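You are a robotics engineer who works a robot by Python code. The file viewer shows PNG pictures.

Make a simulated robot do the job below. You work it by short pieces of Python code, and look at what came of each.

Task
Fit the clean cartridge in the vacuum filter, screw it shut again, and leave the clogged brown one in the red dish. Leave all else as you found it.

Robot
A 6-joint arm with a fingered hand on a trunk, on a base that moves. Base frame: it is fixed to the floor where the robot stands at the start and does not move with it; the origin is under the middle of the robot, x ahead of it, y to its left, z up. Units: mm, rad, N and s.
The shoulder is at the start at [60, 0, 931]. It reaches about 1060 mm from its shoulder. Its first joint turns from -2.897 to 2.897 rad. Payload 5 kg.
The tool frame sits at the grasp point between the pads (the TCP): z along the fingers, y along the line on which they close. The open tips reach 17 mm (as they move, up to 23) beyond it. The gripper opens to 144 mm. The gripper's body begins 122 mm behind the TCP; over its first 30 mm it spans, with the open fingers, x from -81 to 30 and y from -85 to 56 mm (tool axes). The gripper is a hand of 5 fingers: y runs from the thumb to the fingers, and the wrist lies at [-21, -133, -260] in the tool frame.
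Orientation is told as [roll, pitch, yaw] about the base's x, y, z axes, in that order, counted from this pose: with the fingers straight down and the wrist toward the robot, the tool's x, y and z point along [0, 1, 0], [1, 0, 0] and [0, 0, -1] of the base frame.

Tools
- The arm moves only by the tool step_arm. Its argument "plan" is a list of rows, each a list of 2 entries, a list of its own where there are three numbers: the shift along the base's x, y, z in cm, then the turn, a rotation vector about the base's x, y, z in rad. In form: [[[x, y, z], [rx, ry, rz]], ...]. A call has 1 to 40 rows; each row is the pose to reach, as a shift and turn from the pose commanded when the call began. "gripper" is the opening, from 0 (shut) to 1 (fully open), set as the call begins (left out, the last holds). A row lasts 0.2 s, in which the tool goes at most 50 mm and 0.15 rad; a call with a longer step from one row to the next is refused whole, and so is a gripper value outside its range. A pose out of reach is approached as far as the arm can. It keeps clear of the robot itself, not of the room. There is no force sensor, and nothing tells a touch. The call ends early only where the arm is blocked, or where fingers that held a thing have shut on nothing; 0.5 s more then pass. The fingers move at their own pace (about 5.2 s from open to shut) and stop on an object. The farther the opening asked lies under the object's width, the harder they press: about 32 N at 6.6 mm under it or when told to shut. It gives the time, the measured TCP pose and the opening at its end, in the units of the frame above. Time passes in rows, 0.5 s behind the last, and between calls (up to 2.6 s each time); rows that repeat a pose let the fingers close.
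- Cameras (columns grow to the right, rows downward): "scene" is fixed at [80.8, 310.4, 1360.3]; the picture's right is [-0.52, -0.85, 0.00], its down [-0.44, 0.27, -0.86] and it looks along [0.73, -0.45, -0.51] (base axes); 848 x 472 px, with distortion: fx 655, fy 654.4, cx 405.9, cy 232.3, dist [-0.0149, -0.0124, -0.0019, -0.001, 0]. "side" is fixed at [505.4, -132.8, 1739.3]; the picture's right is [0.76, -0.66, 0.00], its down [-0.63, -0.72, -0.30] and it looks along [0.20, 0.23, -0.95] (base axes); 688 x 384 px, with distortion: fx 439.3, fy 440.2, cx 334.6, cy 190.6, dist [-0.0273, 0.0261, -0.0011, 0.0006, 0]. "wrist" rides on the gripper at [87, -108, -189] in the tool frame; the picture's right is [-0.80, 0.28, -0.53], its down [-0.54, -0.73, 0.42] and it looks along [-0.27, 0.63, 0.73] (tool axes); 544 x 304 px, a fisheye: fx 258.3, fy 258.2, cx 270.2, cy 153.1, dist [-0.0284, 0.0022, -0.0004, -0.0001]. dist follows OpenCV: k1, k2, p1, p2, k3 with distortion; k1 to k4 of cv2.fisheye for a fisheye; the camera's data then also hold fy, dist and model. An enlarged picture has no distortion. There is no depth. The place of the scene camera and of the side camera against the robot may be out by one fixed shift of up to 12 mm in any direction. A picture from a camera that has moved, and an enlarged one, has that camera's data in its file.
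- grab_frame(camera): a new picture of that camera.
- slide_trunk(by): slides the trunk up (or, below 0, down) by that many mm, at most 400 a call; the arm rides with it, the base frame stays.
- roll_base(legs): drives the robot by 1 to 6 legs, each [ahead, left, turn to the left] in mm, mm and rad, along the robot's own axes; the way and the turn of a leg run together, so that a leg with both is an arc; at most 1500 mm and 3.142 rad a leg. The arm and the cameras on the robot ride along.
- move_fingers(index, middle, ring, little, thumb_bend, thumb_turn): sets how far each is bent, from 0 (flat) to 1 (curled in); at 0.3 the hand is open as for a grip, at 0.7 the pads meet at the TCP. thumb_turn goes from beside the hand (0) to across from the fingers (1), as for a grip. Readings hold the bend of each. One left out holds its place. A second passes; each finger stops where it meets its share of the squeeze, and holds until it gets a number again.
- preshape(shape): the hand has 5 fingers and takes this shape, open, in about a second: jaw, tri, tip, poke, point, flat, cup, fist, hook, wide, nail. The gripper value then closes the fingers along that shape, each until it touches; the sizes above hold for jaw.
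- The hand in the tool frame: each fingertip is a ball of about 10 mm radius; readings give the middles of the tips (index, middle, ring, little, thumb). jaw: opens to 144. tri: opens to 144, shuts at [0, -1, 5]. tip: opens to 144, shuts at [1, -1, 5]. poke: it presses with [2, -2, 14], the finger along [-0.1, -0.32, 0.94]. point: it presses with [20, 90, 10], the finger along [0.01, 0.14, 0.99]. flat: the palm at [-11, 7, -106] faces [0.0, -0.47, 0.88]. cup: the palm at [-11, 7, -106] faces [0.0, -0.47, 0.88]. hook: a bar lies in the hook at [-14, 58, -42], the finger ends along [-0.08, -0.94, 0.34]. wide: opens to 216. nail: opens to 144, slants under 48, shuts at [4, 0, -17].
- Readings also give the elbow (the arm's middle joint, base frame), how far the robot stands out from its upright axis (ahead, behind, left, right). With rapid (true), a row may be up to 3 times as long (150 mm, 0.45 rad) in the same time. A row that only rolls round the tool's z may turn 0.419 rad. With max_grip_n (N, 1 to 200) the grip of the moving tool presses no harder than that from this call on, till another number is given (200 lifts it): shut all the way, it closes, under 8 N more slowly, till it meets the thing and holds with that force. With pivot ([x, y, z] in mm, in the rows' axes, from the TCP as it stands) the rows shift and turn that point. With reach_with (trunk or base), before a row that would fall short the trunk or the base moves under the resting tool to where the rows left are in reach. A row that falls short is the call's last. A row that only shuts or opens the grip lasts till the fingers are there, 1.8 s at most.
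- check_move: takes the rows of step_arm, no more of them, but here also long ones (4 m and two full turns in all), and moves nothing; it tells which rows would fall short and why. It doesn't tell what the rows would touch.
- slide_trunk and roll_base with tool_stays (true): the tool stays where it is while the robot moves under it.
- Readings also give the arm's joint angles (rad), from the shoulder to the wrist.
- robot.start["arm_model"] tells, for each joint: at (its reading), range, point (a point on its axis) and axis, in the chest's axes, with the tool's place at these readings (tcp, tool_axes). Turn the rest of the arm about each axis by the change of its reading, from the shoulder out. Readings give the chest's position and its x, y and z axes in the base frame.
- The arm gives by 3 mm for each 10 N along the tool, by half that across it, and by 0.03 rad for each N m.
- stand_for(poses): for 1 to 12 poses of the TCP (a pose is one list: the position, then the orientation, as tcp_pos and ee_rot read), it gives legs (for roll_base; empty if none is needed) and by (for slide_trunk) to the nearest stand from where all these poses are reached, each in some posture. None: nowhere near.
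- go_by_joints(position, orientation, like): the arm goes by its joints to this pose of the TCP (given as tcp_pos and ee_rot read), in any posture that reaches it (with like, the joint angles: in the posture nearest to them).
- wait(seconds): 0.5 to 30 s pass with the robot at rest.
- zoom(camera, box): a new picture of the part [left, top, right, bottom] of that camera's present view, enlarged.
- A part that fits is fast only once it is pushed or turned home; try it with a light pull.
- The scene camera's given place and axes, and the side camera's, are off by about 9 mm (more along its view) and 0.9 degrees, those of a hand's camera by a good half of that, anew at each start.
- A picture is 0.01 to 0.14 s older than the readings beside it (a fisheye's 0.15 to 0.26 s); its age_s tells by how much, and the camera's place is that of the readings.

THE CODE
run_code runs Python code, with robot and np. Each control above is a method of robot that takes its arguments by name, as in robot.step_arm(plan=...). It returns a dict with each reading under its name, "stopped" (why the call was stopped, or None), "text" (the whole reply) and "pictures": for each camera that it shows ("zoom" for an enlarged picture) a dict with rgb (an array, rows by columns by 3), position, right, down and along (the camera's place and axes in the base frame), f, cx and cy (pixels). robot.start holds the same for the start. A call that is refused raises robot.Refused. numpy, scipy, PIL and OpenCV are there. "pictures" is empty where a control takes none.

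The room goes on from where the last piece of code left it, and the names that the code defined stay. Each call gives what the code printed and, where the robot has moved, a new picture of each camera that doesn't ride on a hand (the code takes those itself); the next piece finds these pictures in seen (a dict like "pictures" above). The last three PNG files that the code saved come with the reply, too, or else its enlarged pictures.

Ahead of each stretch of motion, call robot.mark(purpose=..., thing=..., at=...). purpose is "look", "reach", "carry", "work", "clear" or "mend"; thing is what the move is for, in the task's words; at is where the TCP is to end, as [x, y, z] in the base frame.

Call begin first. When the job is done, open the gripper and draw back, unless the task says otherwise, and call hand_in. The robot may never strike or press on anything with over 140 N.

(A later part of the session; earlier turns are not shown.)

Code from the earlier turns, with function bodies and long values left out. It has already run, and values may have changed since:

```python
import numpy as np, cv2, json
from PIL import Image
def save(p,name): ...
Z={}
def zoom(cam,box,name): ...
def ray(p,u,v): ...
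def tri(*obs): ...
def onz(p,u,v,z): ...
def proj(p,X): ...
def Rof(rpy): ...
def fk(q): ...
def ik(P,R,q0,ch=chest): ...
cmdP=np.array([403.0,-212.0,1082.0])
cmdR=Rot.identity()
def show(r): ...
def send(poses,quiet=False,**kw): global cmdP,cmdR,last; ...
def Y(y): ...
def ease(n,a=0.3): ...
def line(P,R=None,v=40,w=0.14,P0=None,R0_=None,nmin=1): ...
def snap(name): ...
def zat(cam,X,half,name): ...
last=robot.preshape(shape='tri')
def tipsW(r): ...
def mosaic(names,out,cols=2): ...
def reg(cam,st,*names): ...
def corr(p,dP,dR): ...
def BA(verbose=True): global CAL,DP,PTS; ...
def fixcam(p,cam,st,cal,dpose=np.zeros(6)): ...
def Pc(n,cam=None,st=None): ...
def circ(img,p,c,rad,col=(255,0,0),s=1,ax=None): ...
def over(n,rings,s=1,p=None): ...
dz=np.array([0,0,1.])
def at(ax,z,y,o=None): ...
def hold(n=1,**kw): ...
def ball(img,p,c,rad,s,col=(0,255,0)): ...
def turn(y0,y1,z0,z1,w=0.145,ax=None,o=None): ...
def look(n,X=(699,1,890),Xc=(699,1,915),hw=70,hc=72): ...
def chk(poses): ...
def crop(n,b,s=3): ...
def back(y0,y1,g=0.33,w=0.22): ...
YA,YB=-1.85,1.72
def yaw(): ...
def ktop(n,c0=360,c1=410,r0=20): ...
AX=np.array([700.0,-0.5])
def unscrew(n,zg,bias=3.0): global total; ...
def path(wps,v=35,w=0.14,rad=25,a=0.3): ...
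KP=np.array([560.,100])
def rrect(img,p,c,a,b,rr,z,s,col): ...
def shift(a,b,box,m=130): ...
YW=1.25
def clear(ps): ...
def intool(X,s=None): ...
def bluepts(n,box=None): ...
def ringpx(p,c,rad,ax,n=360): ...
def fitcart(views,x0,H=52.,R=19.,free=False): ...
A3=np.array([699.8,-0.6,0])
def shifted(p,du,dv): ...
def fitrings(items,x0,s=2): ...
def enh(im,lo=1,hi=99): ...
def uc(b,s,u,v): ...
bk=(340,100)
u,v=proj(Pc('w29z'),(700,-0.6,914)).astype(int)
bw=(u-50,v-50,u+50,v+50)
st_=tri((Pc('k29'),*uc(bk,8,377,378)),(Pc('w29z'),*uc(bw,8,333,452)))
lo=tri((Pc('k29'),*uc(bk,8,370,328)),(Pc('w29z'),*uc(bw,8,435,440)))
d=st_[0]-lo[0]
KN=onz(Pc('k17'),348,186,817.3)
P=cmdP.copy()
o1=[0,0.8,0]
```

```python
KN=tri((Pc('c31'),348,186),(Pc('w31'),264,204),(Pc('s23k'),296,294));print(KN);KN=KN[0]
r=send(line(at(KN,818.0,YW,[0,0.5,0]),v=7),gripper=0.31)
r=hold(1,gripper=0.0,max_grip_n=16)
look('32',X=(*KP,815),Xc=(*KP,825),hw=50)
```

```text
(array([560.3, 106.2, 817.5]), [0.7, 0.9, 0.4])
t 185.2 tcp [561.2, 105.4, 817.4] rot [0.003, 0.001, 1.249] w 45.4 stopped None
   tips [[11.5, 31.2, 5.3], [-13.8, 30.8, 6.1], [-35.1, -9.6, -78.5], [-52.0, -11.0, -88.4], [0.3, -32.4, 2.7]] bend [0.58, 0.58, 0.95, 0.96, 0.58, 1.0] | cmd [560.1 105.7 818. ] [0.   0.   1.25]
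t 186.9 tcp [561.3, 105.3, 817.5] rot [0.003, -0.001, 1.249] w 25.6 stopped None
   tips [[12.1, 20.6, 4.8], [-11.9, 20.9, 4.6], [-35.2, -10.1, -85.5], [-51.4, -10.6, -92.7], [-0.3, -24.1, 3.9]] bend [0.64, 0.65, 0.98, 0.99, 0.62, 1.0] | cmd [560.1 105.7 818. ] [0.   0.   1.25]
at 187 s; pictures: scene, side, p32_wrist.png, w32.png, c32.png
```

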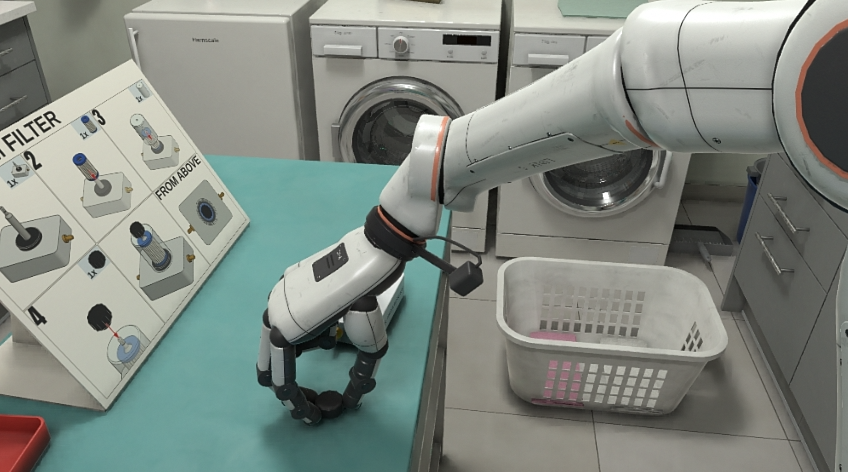

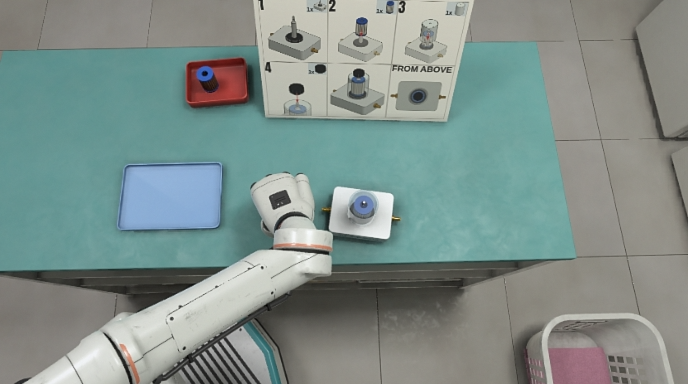

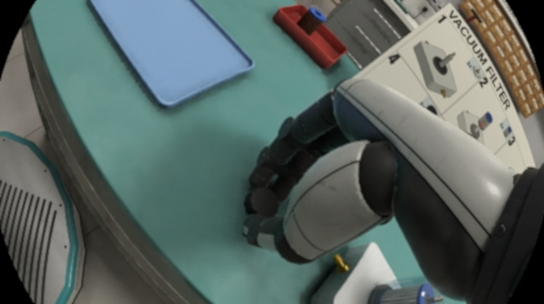

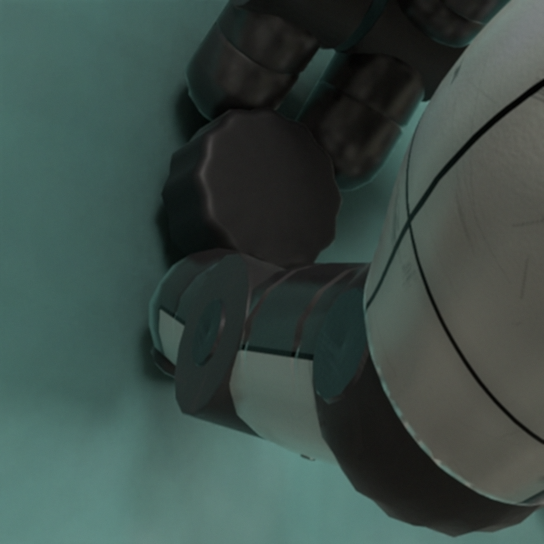

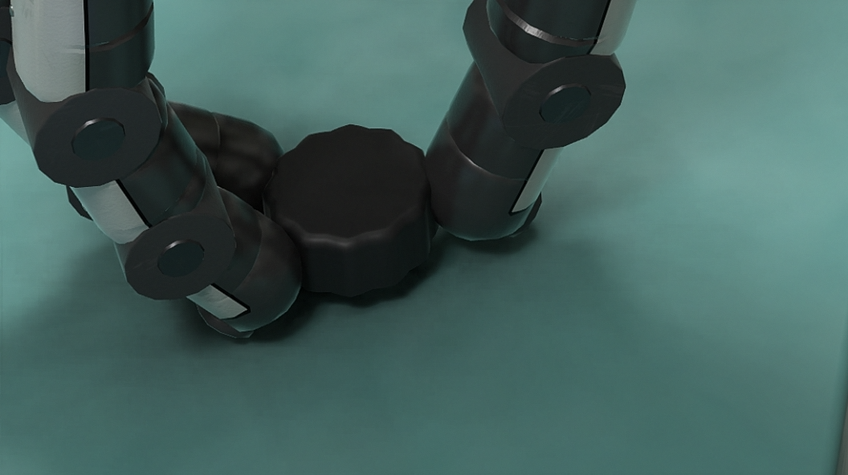

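```python
robot.mark(purpose='carry',thing='knob of the vacuum filter',at=[700,-1,928])
P=cmdP.copy();o2=[0,0.4,0]
r=send(path([([P[0],P[1],895],YW),([615,65,962],1.45),(at(AX,962,YB,o2),YB),(at(AX,938,YB,o2),YB)],v=30,rad=24))
look('33')
zat('wrist',(700,0,925),40,'w33z');reg('wrist','p33','w33z');save(Z['c33'],'c33.png')
```

```text
t 190.4 tcp [700.7, -1.1, 937.7] rot [0.002, -0.003, 1.72] w 22.3 stopped None
   tips [[12.9, 19.4, 5.8], [-11.8, 20.2, 4.9], [-35.2, -6.8, -92.8], [-53.1, -6.6, -100.4], [-0.3, -24.1, 3.9]] bend [0.64, 0.65, 1.0, 1.0, 0.63, 1.0] | cmd [700.1  -0.9 938. ] [0.   0.   1.72]
at 190 s; pictures: scene, side, w33.png, w33z.png, c33.png
```

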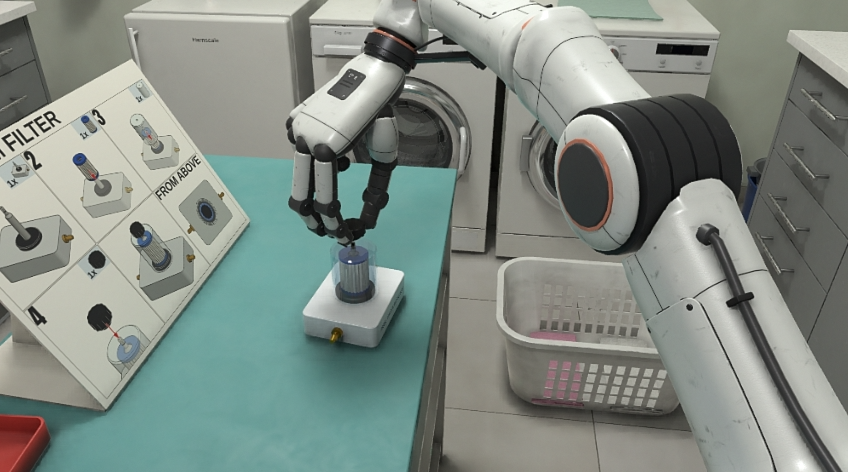

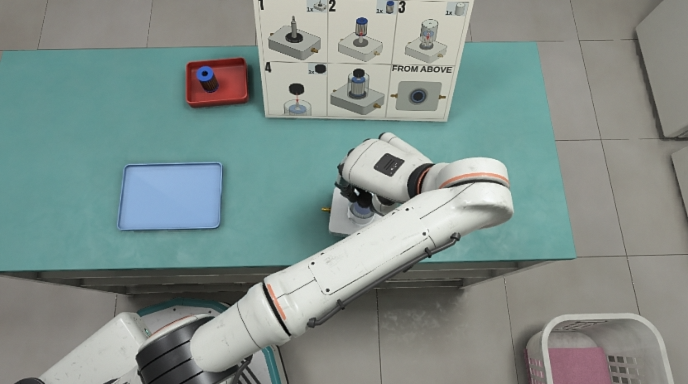

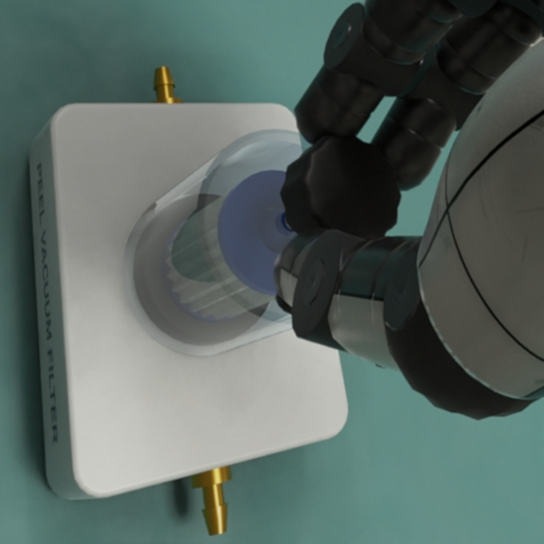

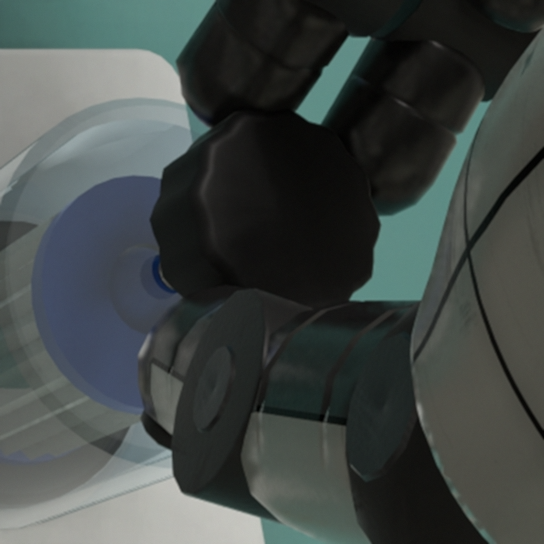

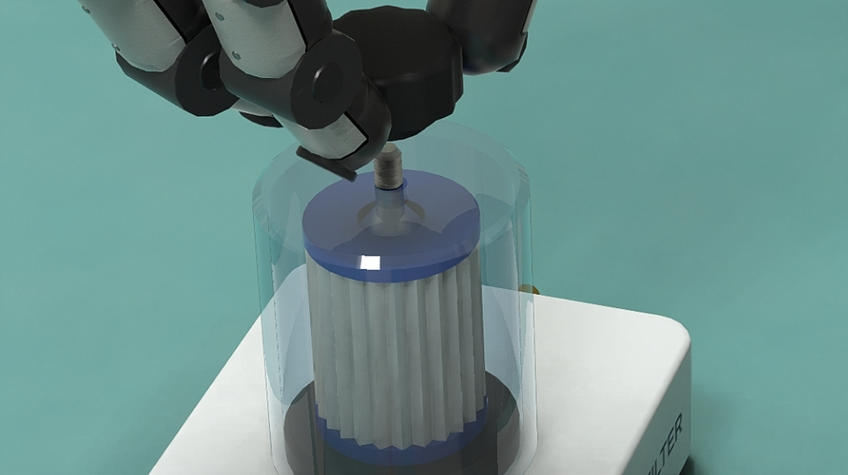

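```python
def gam(im,g=0.5): return (255*(im/255.)**g).astype(np.uint8)
def overg(n,rings,b,s=4,p=None):
    p=Pc(n) if p is None else p
    img=gam(crop(n,b,s));q=shifted(p,-b[0],-b[1])
    cols=[(255,0,0),(255,255,0),(0,255,0),(255,0,255),(0,255,255),(255,128,0),(255,255,255)]
    for i,g in enumerate(rings): circ(img,q,g[0],g[1],cols[i%7],s,g[2] if len(g)>2 else None)
    return img
def kr(top,ax=dz): return [(top-1*ax,15.9,ax),(top-13*ax,15.9,ax),(top-19*ax,9.5,ax)]
CT=np.array([700.5,-0.9,895.5])
ref=[(A3+913.3*dz,2.1),(CT,19),(A3+904*dz,3.0)]
mosaic([overg('k13',kr(A3+927.6*dz)+ref,(280,0,500,250)),overg('c33',kr(A3+939*dz)+ref,(280,0,500,250))],'m1.png')
Image.fromarray(overg('w33z',kr(A3+939*dz)+ref,(20,90,400,420),3)).save('a.png')
Image.fromarray(overg('w12',kr(A3+927.6*dz)+[(A3+895.5*dz,19)],(195,130,410,315),5)).save('b.png')
```

```text
at 190 s; pictures: m1.png, a.png, b.png
```

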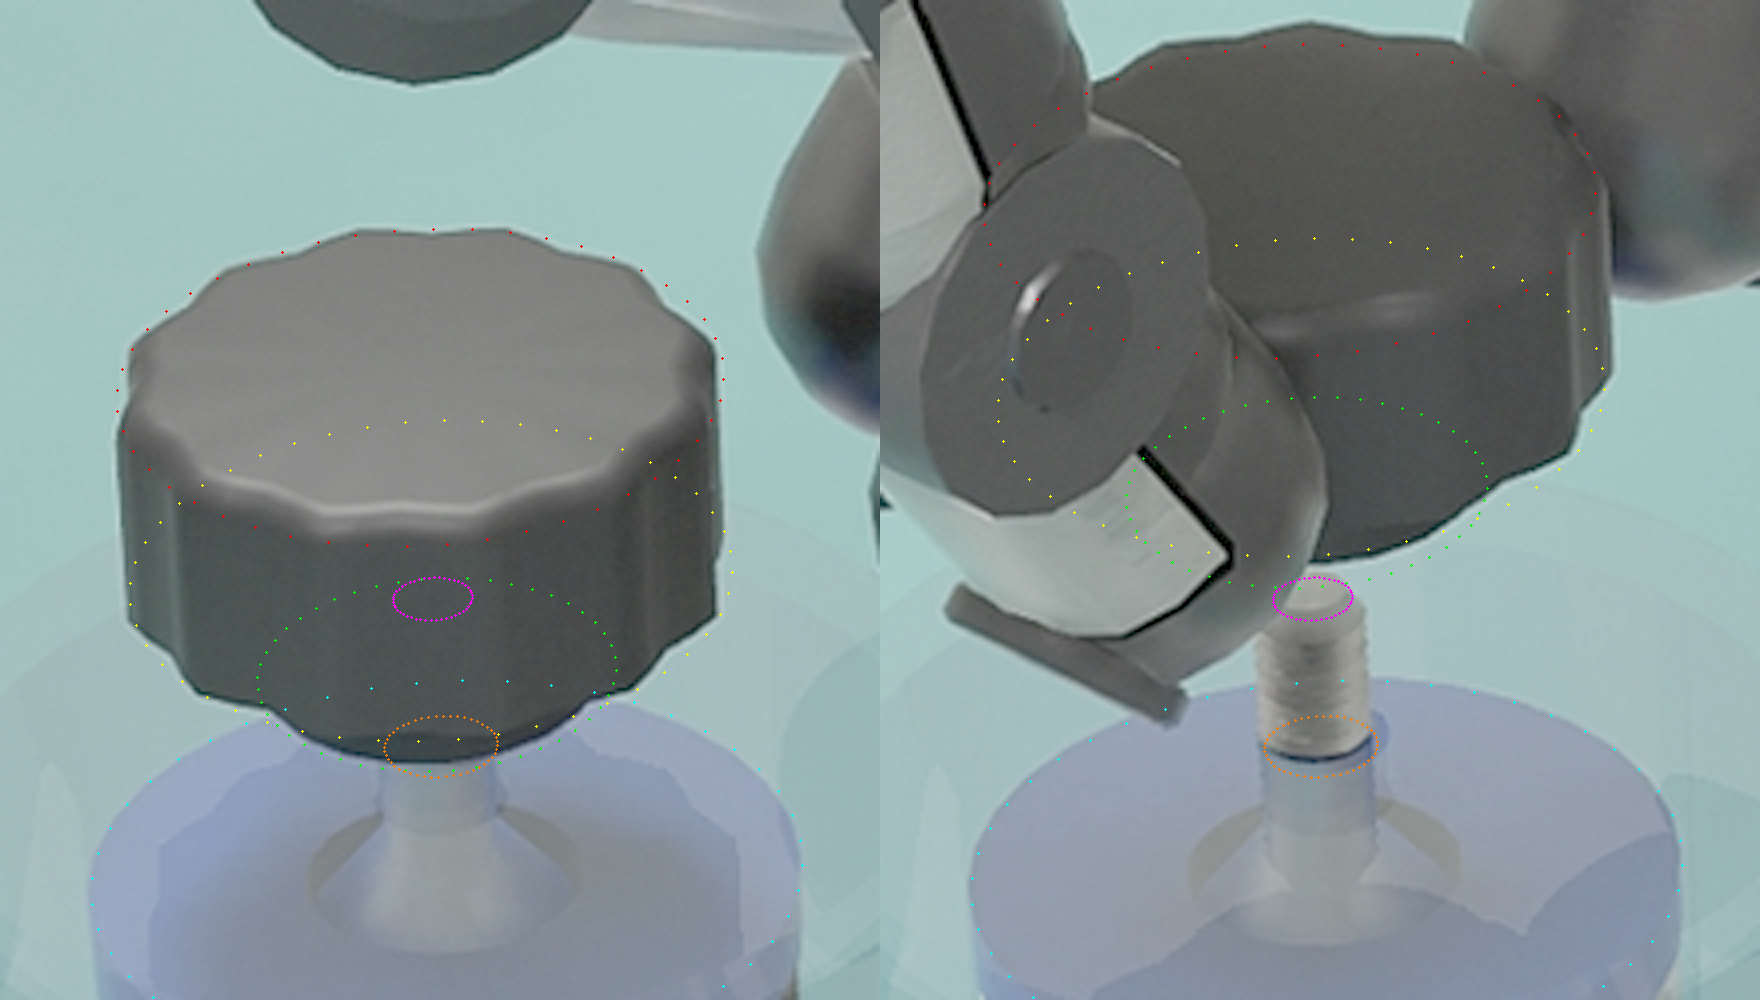

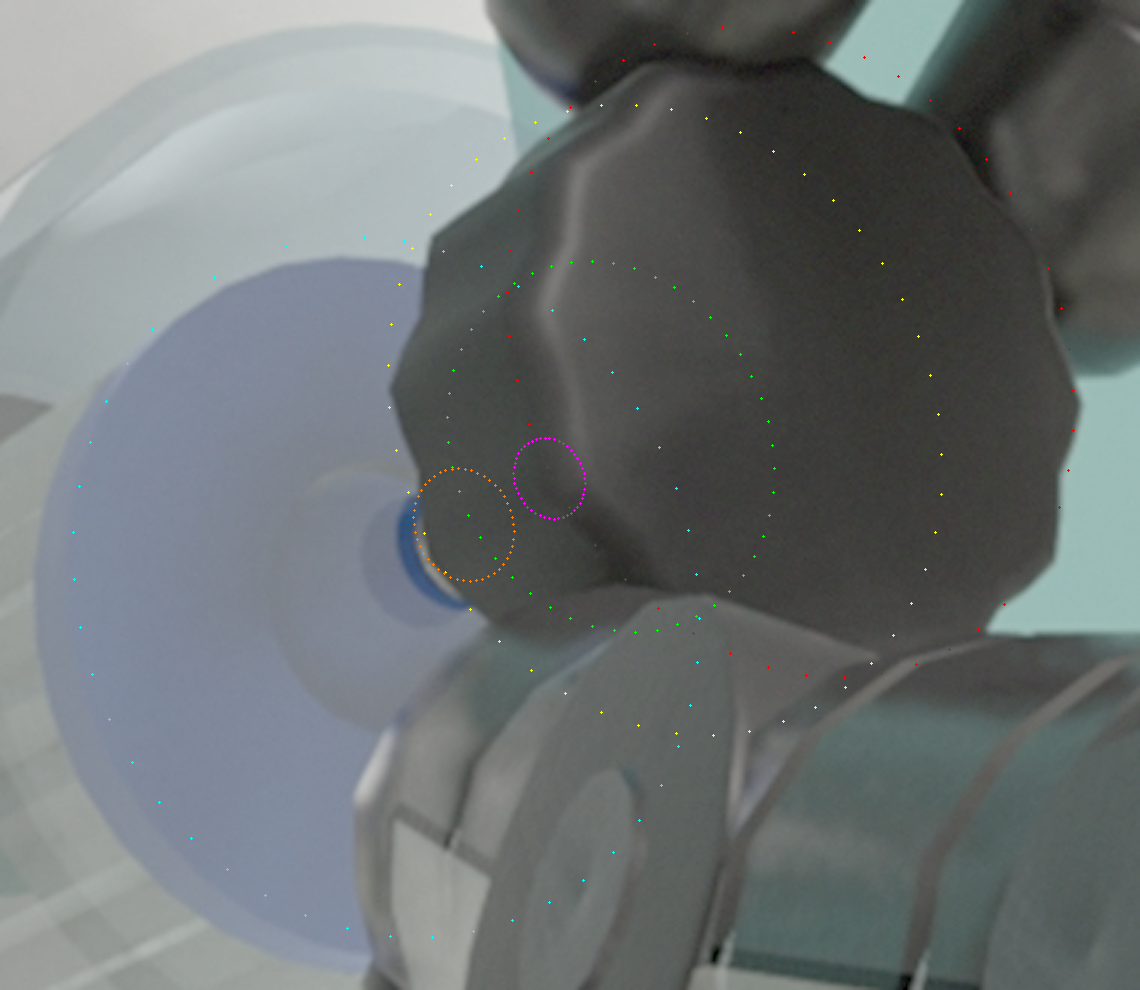

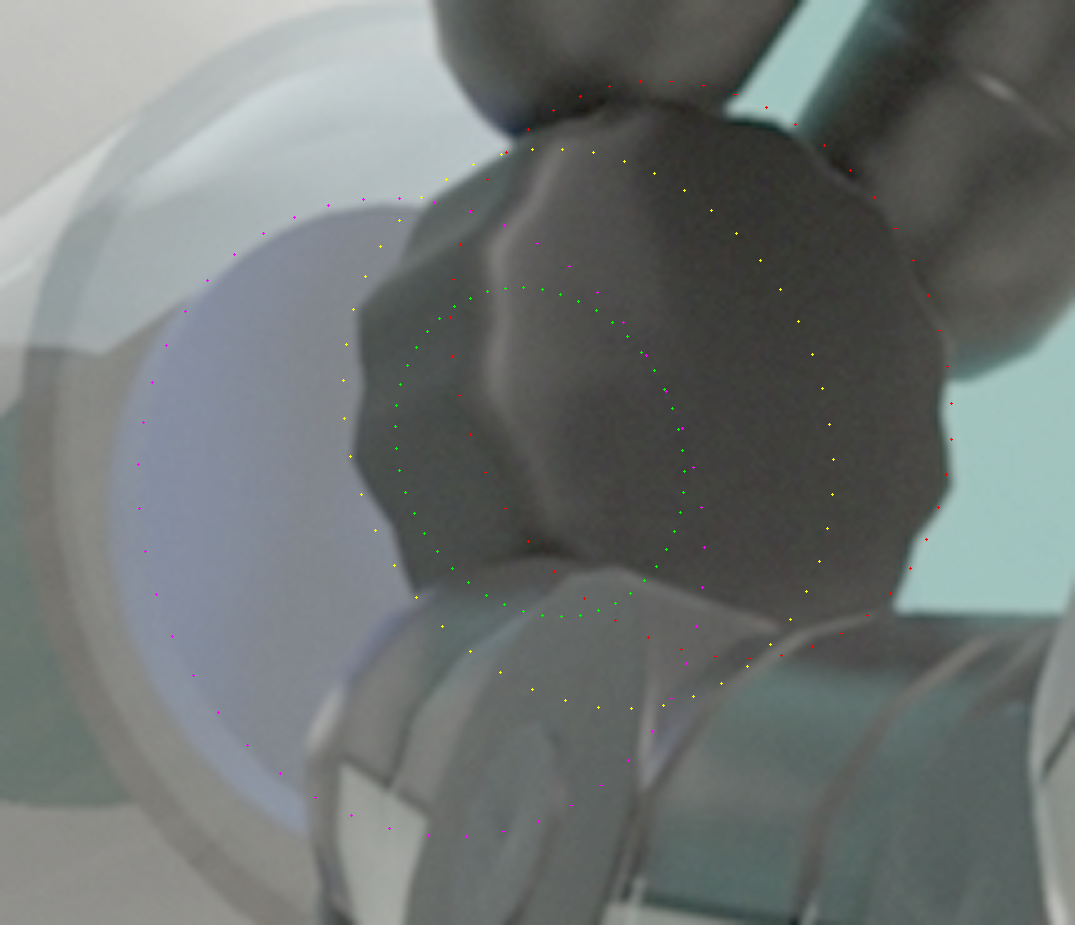

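```python
P=cmdP+[0.35,0.65,0]
r=send([(np.array([P[0],P[1],z]),cmdR) for z in(936.5,933.5,930.5,928,926.2,925.2)])
look('34');print(ktop('k13'),ktop('c34'))
mosaic([overg('c12',kr(A3+927.6*dz),(280,0,500,250)),overg('c34',kr(A3+927.6*dz),(280,0,500,250))],'m1.png')
```

```text
t 191.7 tcp [699.7, -0.6, 924.9] rot [0.002, -0.001, 1.718] w 22.1 stopped None
   tips [[12.0, 18.8, 5.9], [-11.8, 20.2, 4.9], [-35.2, -6.8, -92.8], [-53.1, -6.6, -100.4], [-0.3, -24.1, 3.9]] bend [0.65, 0.65, 1.0, 1.0, 0.63, 1.0] | cmd [700.4  -0.2 925.2] [0.   0.   1.72]
57.408293512394806 57.40724807290146
at 192 s; pictures: scene, side, w34.png, c34.png, m1.png
```

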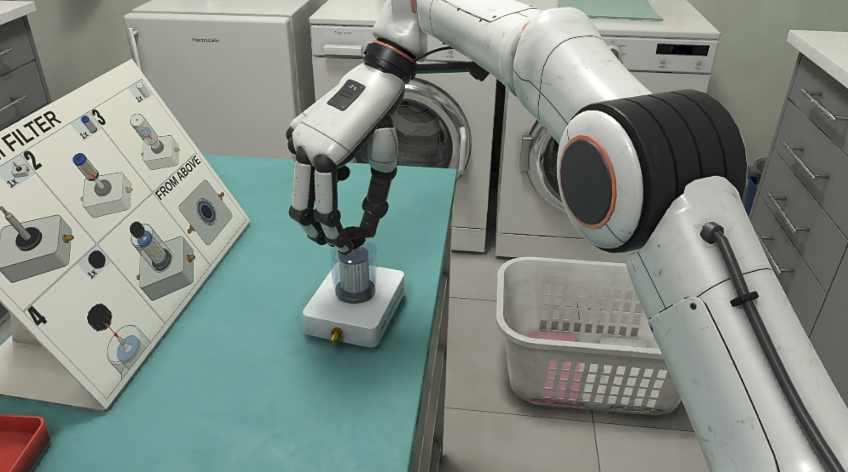

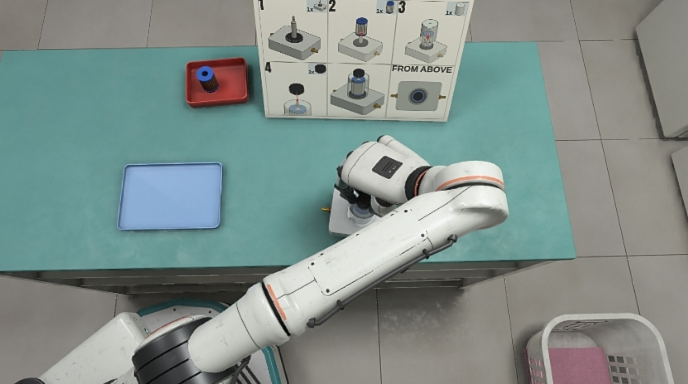

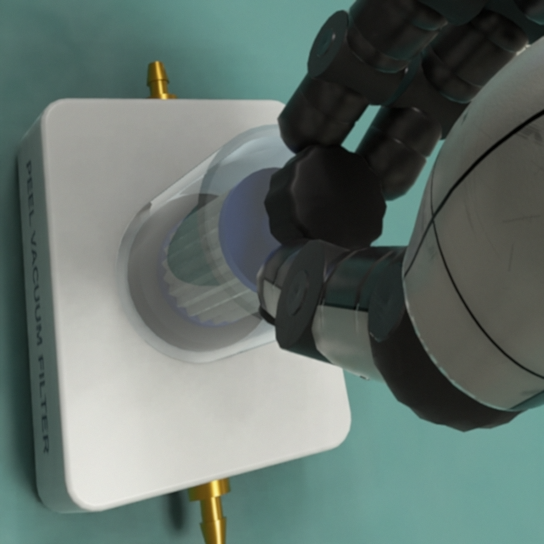

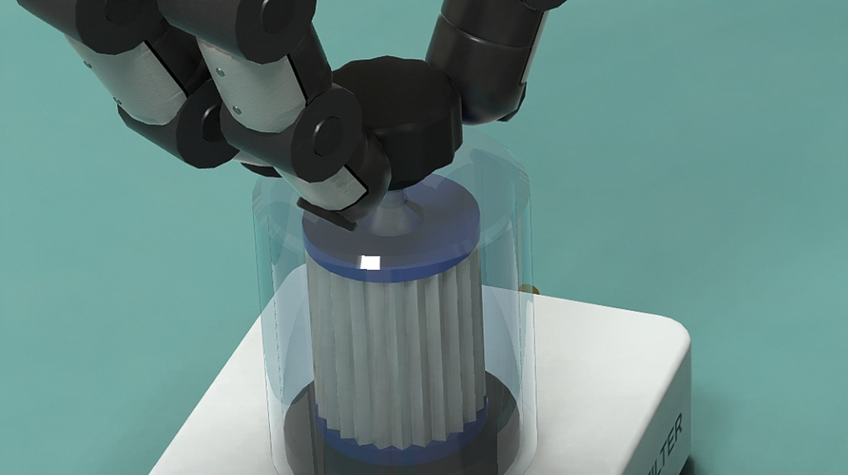

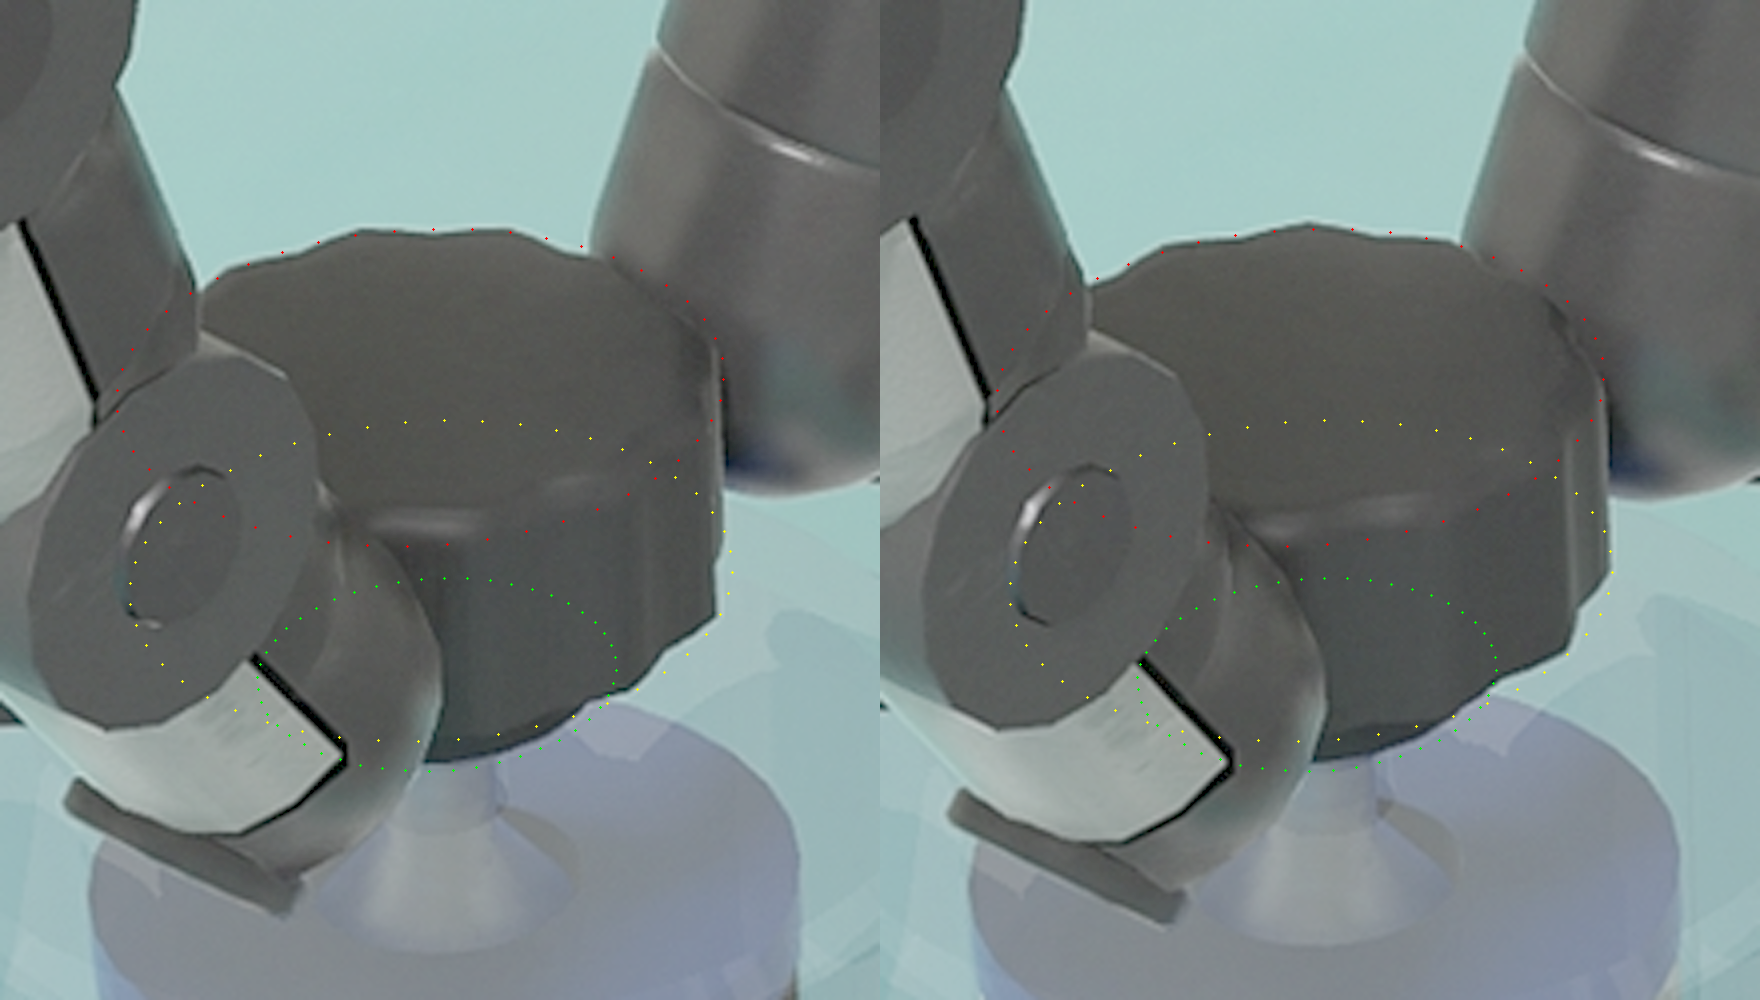

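```python
robot.mark(purpose='work',thing='knob of the vacuum filter',at=[700,-0.5,924])
o3=[0,0,0]
ps=turn(YB,YA,924.5,923.8,w=0.148,o=o3)
r=send(ps);tight=YB-YA
look('35');print(ktop('k12',345,385),ktop('k13',345,385),ktop('c35',345,385))
mosaic([overg('k12',kr(A3+927*dz),(280,0,500,250)),overg('c35',kr(A3+927*dz),(280,0,500,250))],'m1.png')
```

```text
t 197.7 tcp [700.0, -0.3, 925.0] rot [0.003, -0.006, -1.852] w 23.1 stopped None
   tips [[13.2, 20.6, 6.1], [-11.8, 20.2, 4.9], [-35.2, -6.8, -92.8], [-53.1, -6.6, -100.4], [-0.4, -23.3, 4.4]] bend [0.64, 0.65, 1.0, 1.0, 0.62, 1.0] | cmd [700.   -0.5 923.8] [ 0.    0.   -1.85]
62.05465548113748 59.60074526221338 61.35273083329863
at 198 s; pictures: scene, side, w35.png, c35.png, m1.png
```

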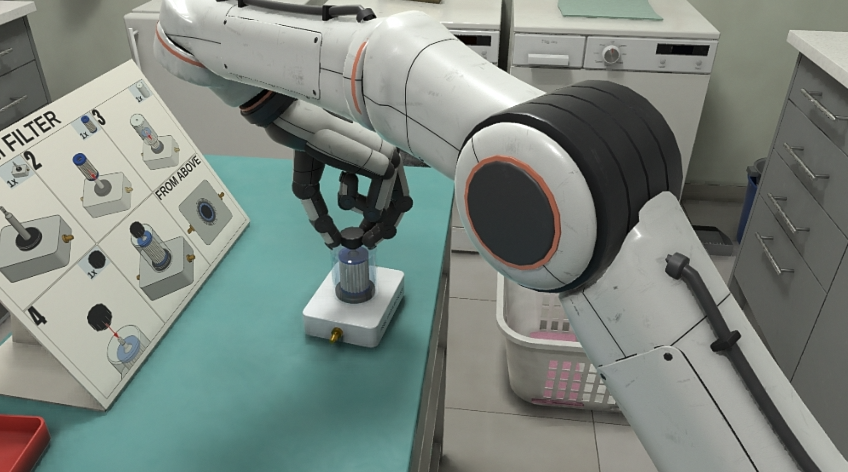

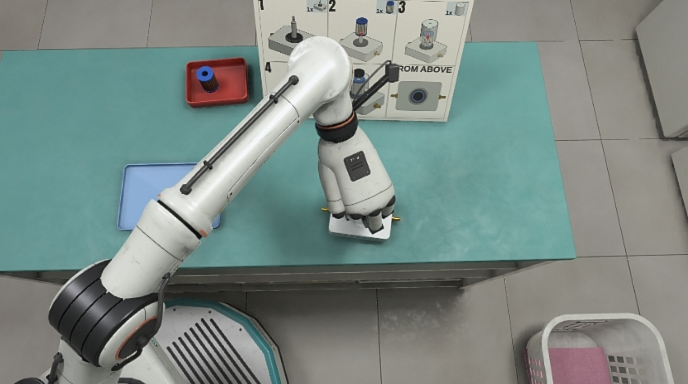

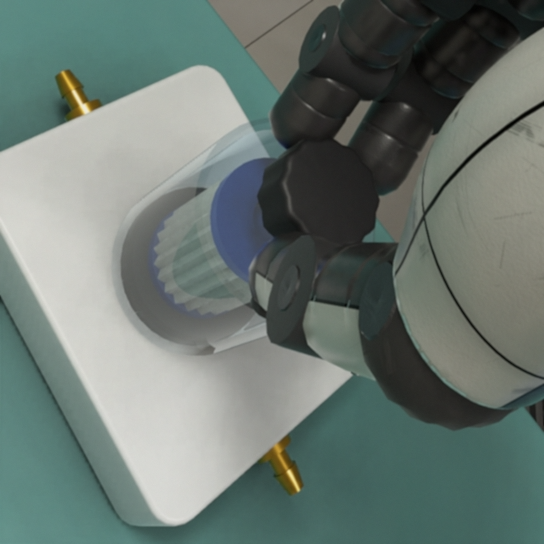

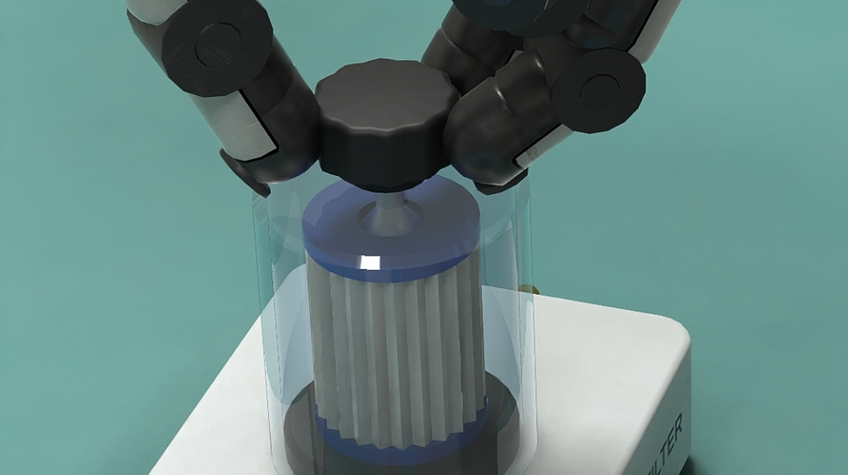

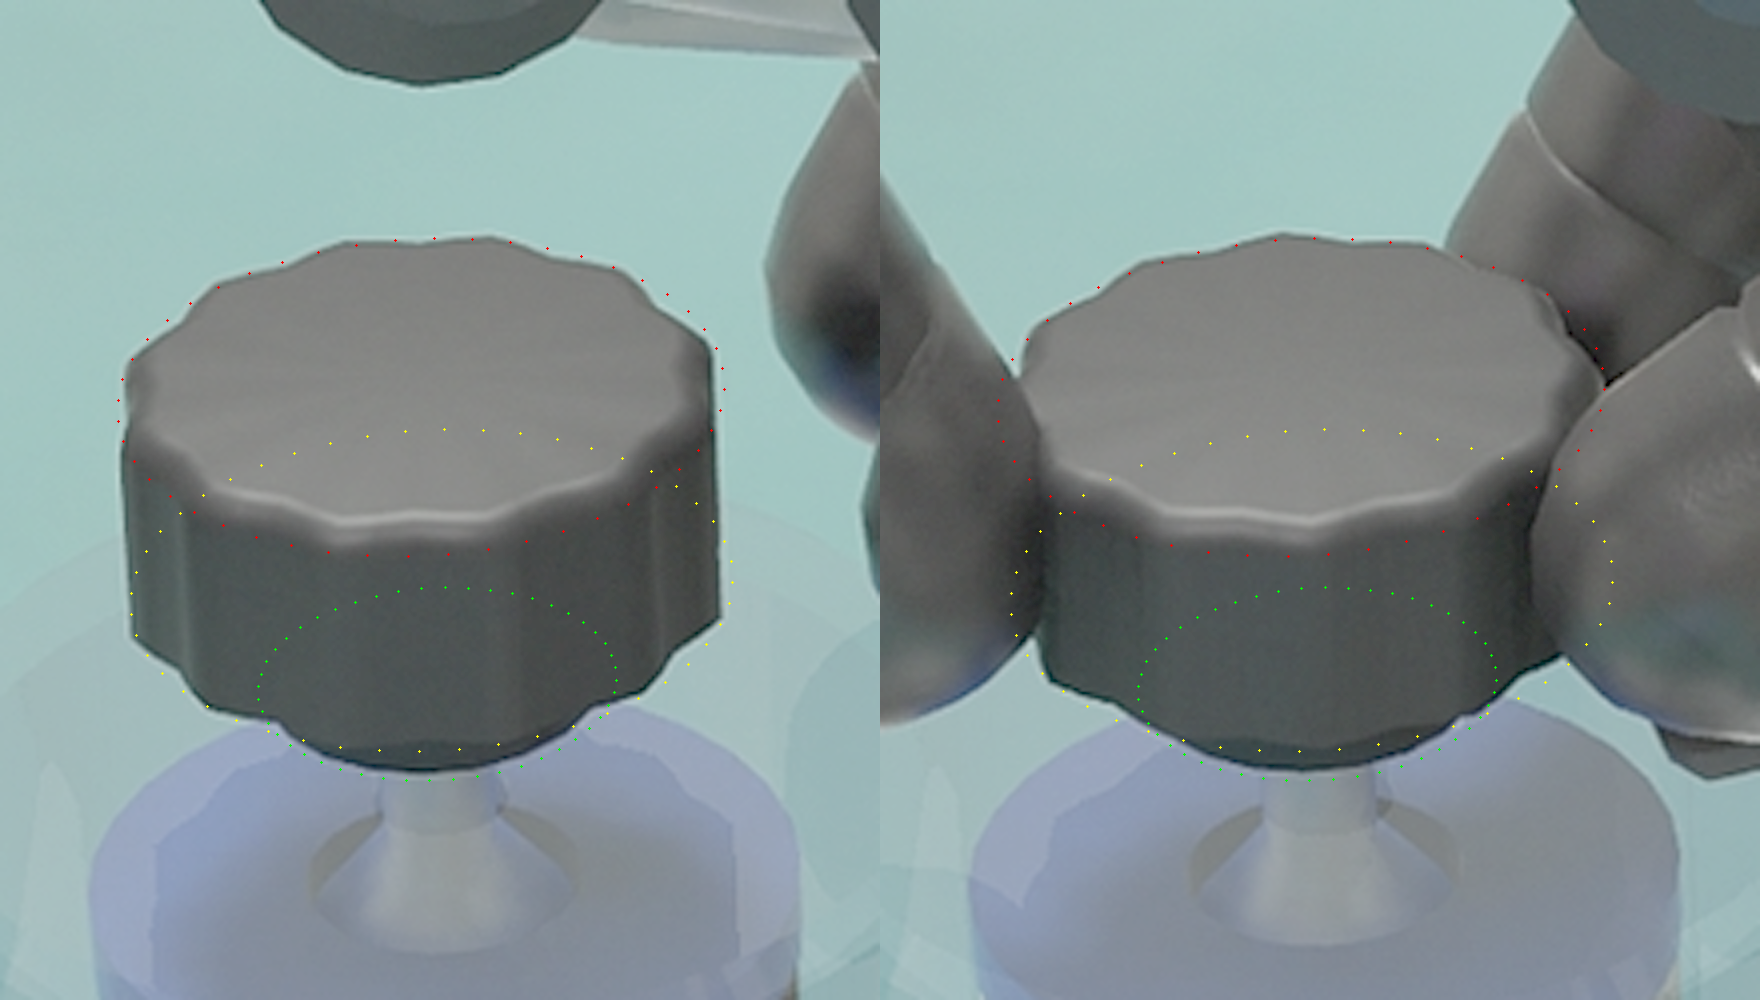

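```python
def kbot(n,c0=381,c1=399):
    im=Z[n]['rgb'].astype(float)[:,c0:c1,2].mean(1);j=180+np.argmax(im[180:]>55)
    return round(j-1+(55-im[j-1])/(im[j]-im[j-1]),2)
print({n:kbot(n) for n in('c3','k6','k7','k8','k10','k11','k12','k13','c35')})
o4=[0,0.8,0]
def screw(n,zg,yend=YA,F=20):
    global tight
    robot.mark(purpose='work',thing='knob of the vacuum filter',at=[AX[0],AX[1],zg])
    r=send([(cmdP.copy(),cmdR)]+turn(yaw(),YB,cmdP[2],zg,w=0.148,o=o4),gripper=0.31,quiet=True)
    assert not r['stopped']
    zat('scene',(699,1,915),72,'k'+n);reg('scene','p0','k'+n)
    assert 55<ktop('k'+n)<78
    r=hold(1,gripper=0.0,max_grip_n=F)
    r=send(turn(YB,yend,zg,zg-0.9*(YB-yend)/3.57,w=0.148,o=o4));tight+=YB-yend
    look(n);print('turns',round(tight/2/np.pi,2),'boss edge',kbot('c'+n),'base',shift('c35','c'+n,(600,290,720,380)),shift('c35','c'+n,(320,225,465,300)))
screw('36',924.6)
```

```text
{'c3': np.float64(206.68), 'k6': np.float64(204.63), 'k7': np.float64(202.42), 'k8': np.float64(199.48), 'k10': np.float64(197.32), 'k11': np.float64(195.02), 'k12': np.float64(192.65), 'k13': np.float64(190.42), 'c35': np.float64(192.22)}
t 206.5 tcp [700.4, -2.1, 925.0] rot [0.001, -0.002, 1.718] w 22.0 stopped None
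   tips [[12.9, 21.2, 5.8], [-13.1, 19.5, 4.5], [-34.8, -10.6, -87.5], [-51.2, -9.0, -95.5], [-0.8, -23.4, 4.0]] bend [0.64, 0.64, 0.99, 1.0, 0.63, 1.0] | cmd [700.1  -1.3 924.6] [0.   0.   1.72]
t 212.5 tcp [700.5, 0.1, 923.3] rot [0.001, -0.004, -1.852] w 21.9 stopped None
   tips [[12.6, 19.5, 6.1], [-13.1, 19.5, 4.5], [-35.9, -6.6, -92.6], [-53.0, -6.5, -100.0], [-0.7, -23.2, 4.2]] bend [0.64, 0.65, 1.0, 1.0, 0.63, 1.0] | cmd [700.2   0.3 923.7] [ 0.    0.   -1.85]
turns 1.14 boss edge 194.49 base (array([-0.098, -0.002], dtype=float32), 1.0) (array([-0.061, -0.002], dtype=float32), 1.0)
at 213 s; pictures: scene, side, p36_wrist.png, w36.png, c36.png
```

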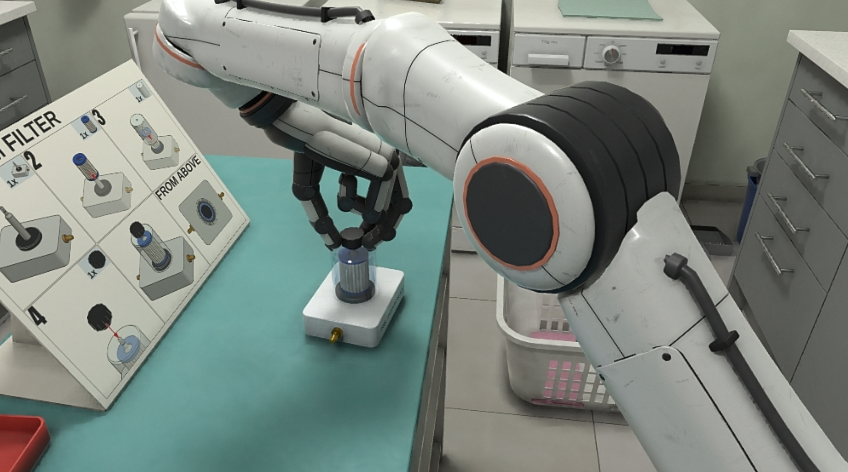

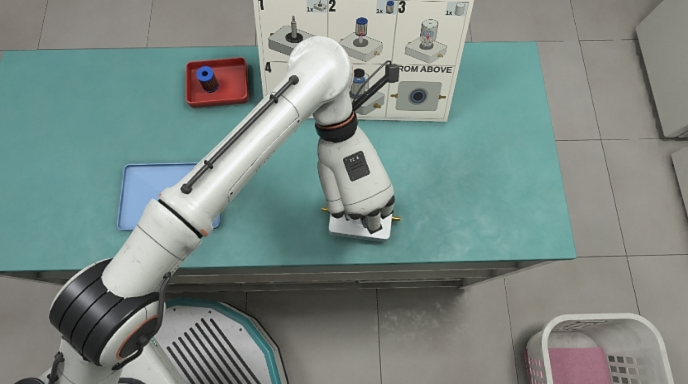

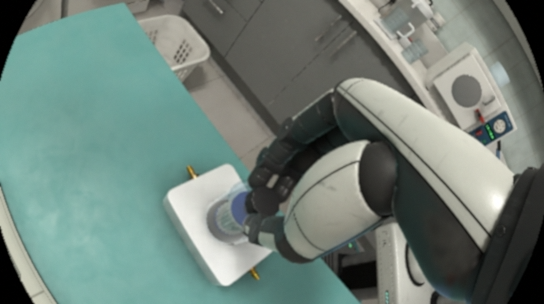

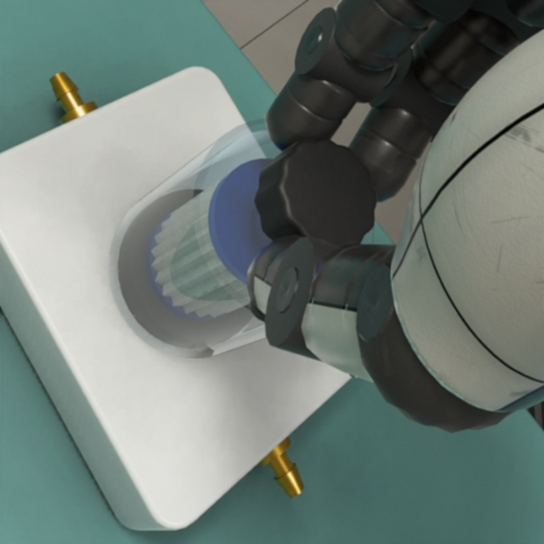

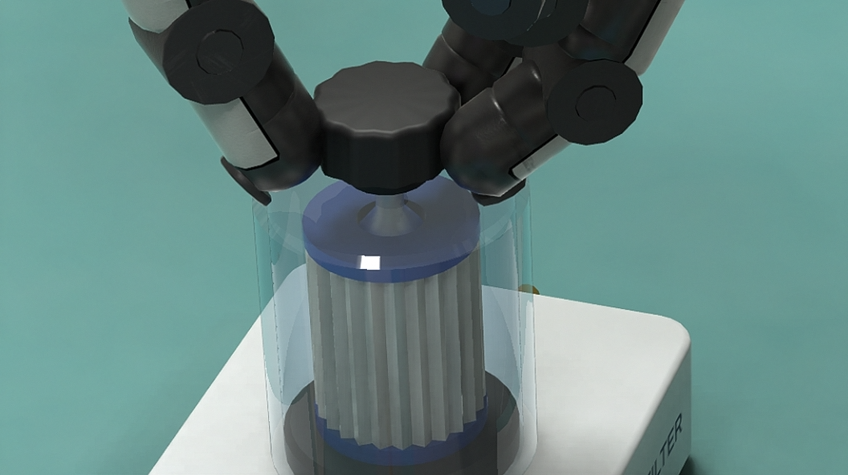

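```python
prev=kbot('c36')
for n,zg in(('37',924.1),('38',923.6),('39',923.1),('40',922.8)):
    screw(n,zg);k=kbot('c'+n);b=shift('c35','c'+n,(600,290,720,380))[0]
    if not(1.9<k-prev<2.7) or np.abs(b).max()>2 or last['stopped']: print('stop here');break
    prev=k
```

```text
t 221.3 tcp [699.9, -0.6, 924.6] rot [-0.001, 0.0, 1.719] w 24.6 stopped None
   tips [[13.2, 20.6, 4.8], [-12.6, 20.4, 5.6], [-35.0, -9.9, -85.7], [-51.2, -10.1, -94.1], [-0.1, -23.7, 3.9]] bend [0.64, 0.65, 0.98, 0.99, 0.62, 1.0] | cmd [700.1  -1.3 924.1] [0.   0.   1.72]
t 227.4 tcp [699.1, 0.9, 923.8] rot [0.004, -0.005, -1.849] w 23.7 stopped None
   tips [[12.3, 21.0, 5.1], [-13.2, 19.6, 6.1], [-36.1, -6.0, -92.8], [-51.7, -8.0, -100.5], [0.4, -23.1, 3.5]] bend [0.64, 0.64, 1.0, 1.0, 0.63, 1.0] | cmd [700.2   0.3 923.2] [ 0.    0.   -1.85]
turns 1.7 boss edge 196.77 base (array([-0.128,  0.007], dtype=float32), 1.0) (array([-0.033, -0.01 ], dtype=float32), 0.98)
t 236.4 tcp [701.1, -1.0, 923.1] rot [-0.001, -0.005, 1.722] w 22.9 stopped None
   tips [[13.6, 20.2, 6.2], [-12.6, 19.2, 5.6], [-35.2, -10.2, -85.4], [-51.0, -9.8, -95.1], [-0.5, -24.0, 3.9]] bend [0.64, 0.65, 0.99, 1.0, 0.62, 1.0] | cmd [700.1  -1.3 923.6] [0.   0.   1.72]
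t 242.3 tcp [700.2, -0.3, 923.7] rot [0.003, -0.006, -1.851] w 22.0 stopped None
   tips [[12.7, 19.6, 4.7], [-13.0, 18.6, 5.1], [-36.0, -5.7, -92.5], [-52.3, -6.5, -100.1], [0.1, -23.6, 4.3]] bend [0.65, 0.65, 1.0, 1.0, 0.63, 1.0] | cmd [700.2   0.3 922.7] [ 0.    0.   -1.85]
turns 2.27 boss edge 198.81 base (array([-0.08 , -0.093], dtype=float32), 1.0) (array([-0.279, -0.099], dtype=float32), 0.99)
t 251.1 tcp [701.6, -0.8, 922.4] rot [0.0, -0.005, 1.72] w 22.3 stopped None
   tips [[13.4, 19.1, 5.8], [-12.2, 18.5, 5.0], [-34.8, -10.5, -85.2], [-50.8, -11.0, -94.4], [0.5, -23.8, 4.8]] bend [0.64, 0.65, 0.98, 0.99, 0.62, 1.0] | cmd [700.1  -1.3 923.1] [0.   0.   1.72]
t 257.0 tcp [699.7, -0.1, 921.9] rot [-0.001, -0.006, -1.85] w 22.7 stopped None
   tips [[12.1, 19.9, 6.1], [-13.5, 18.7, 6.3], [-34.9, -5.7, -92.4], [-52.1, -8.0, -100.4], [0.5, -22.6, 4.4]] bend [0.64, 0.65, 1.0, 1.0, 0.62, 1.0] | cmd [700.2   0.3 922.2] [ 0.    0.   -1.85]
turns 2.84 boss edge 201.28 base (array([-0.18,  0.03], dtype=float32), 1.0) (array([-0.143,  0.018], dtype=float32), 0.99)
t 265.8 tcp [700.7, -2.8, 922.6] rot [0.003, 0.003, 1.725] w 22.7 stopped None
   tips [[13.3, 21.4, 4.8], [-13.4, 21.1, 5.2], [-34.8, -9.0, -87.2], [-50.0, -10.3, -94.5], [0.0, -21.4, 3.6]] bend [0.64, 0.64, 0.99, 1.0, 0.64, 1.0] | cmd [700.1  -1.3 922.8] [0.   0.   1.72]
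t 271.7 tcp [698.9, 1.6, 921.8] rot [0.003, -0.003, -1.848] w 23.0 stopped None
   tips [[11.8, 20.8, 4.8], [-12.2, 21.4, 5.0], [-36.3, -5.0, -92.8], [-52.6, -7.9, -100.0], [0.0, -21.4, 3.6]] bend [0.64, 0.64, 1.0, 1.0, 0.64, 1.0] | cmd [700.2   0.3 921.9] [ 0.    0.   -1.85]
turns 3.41 boss edge 203.53 base (array([-0.217,  0.043], dtype=float32), 1.0) (array([-0.211,  0.018], dtype=float32), 1.0)
at 272 s; pictures: scene, side, p40_wrist.png, w40.png, c40.png
```

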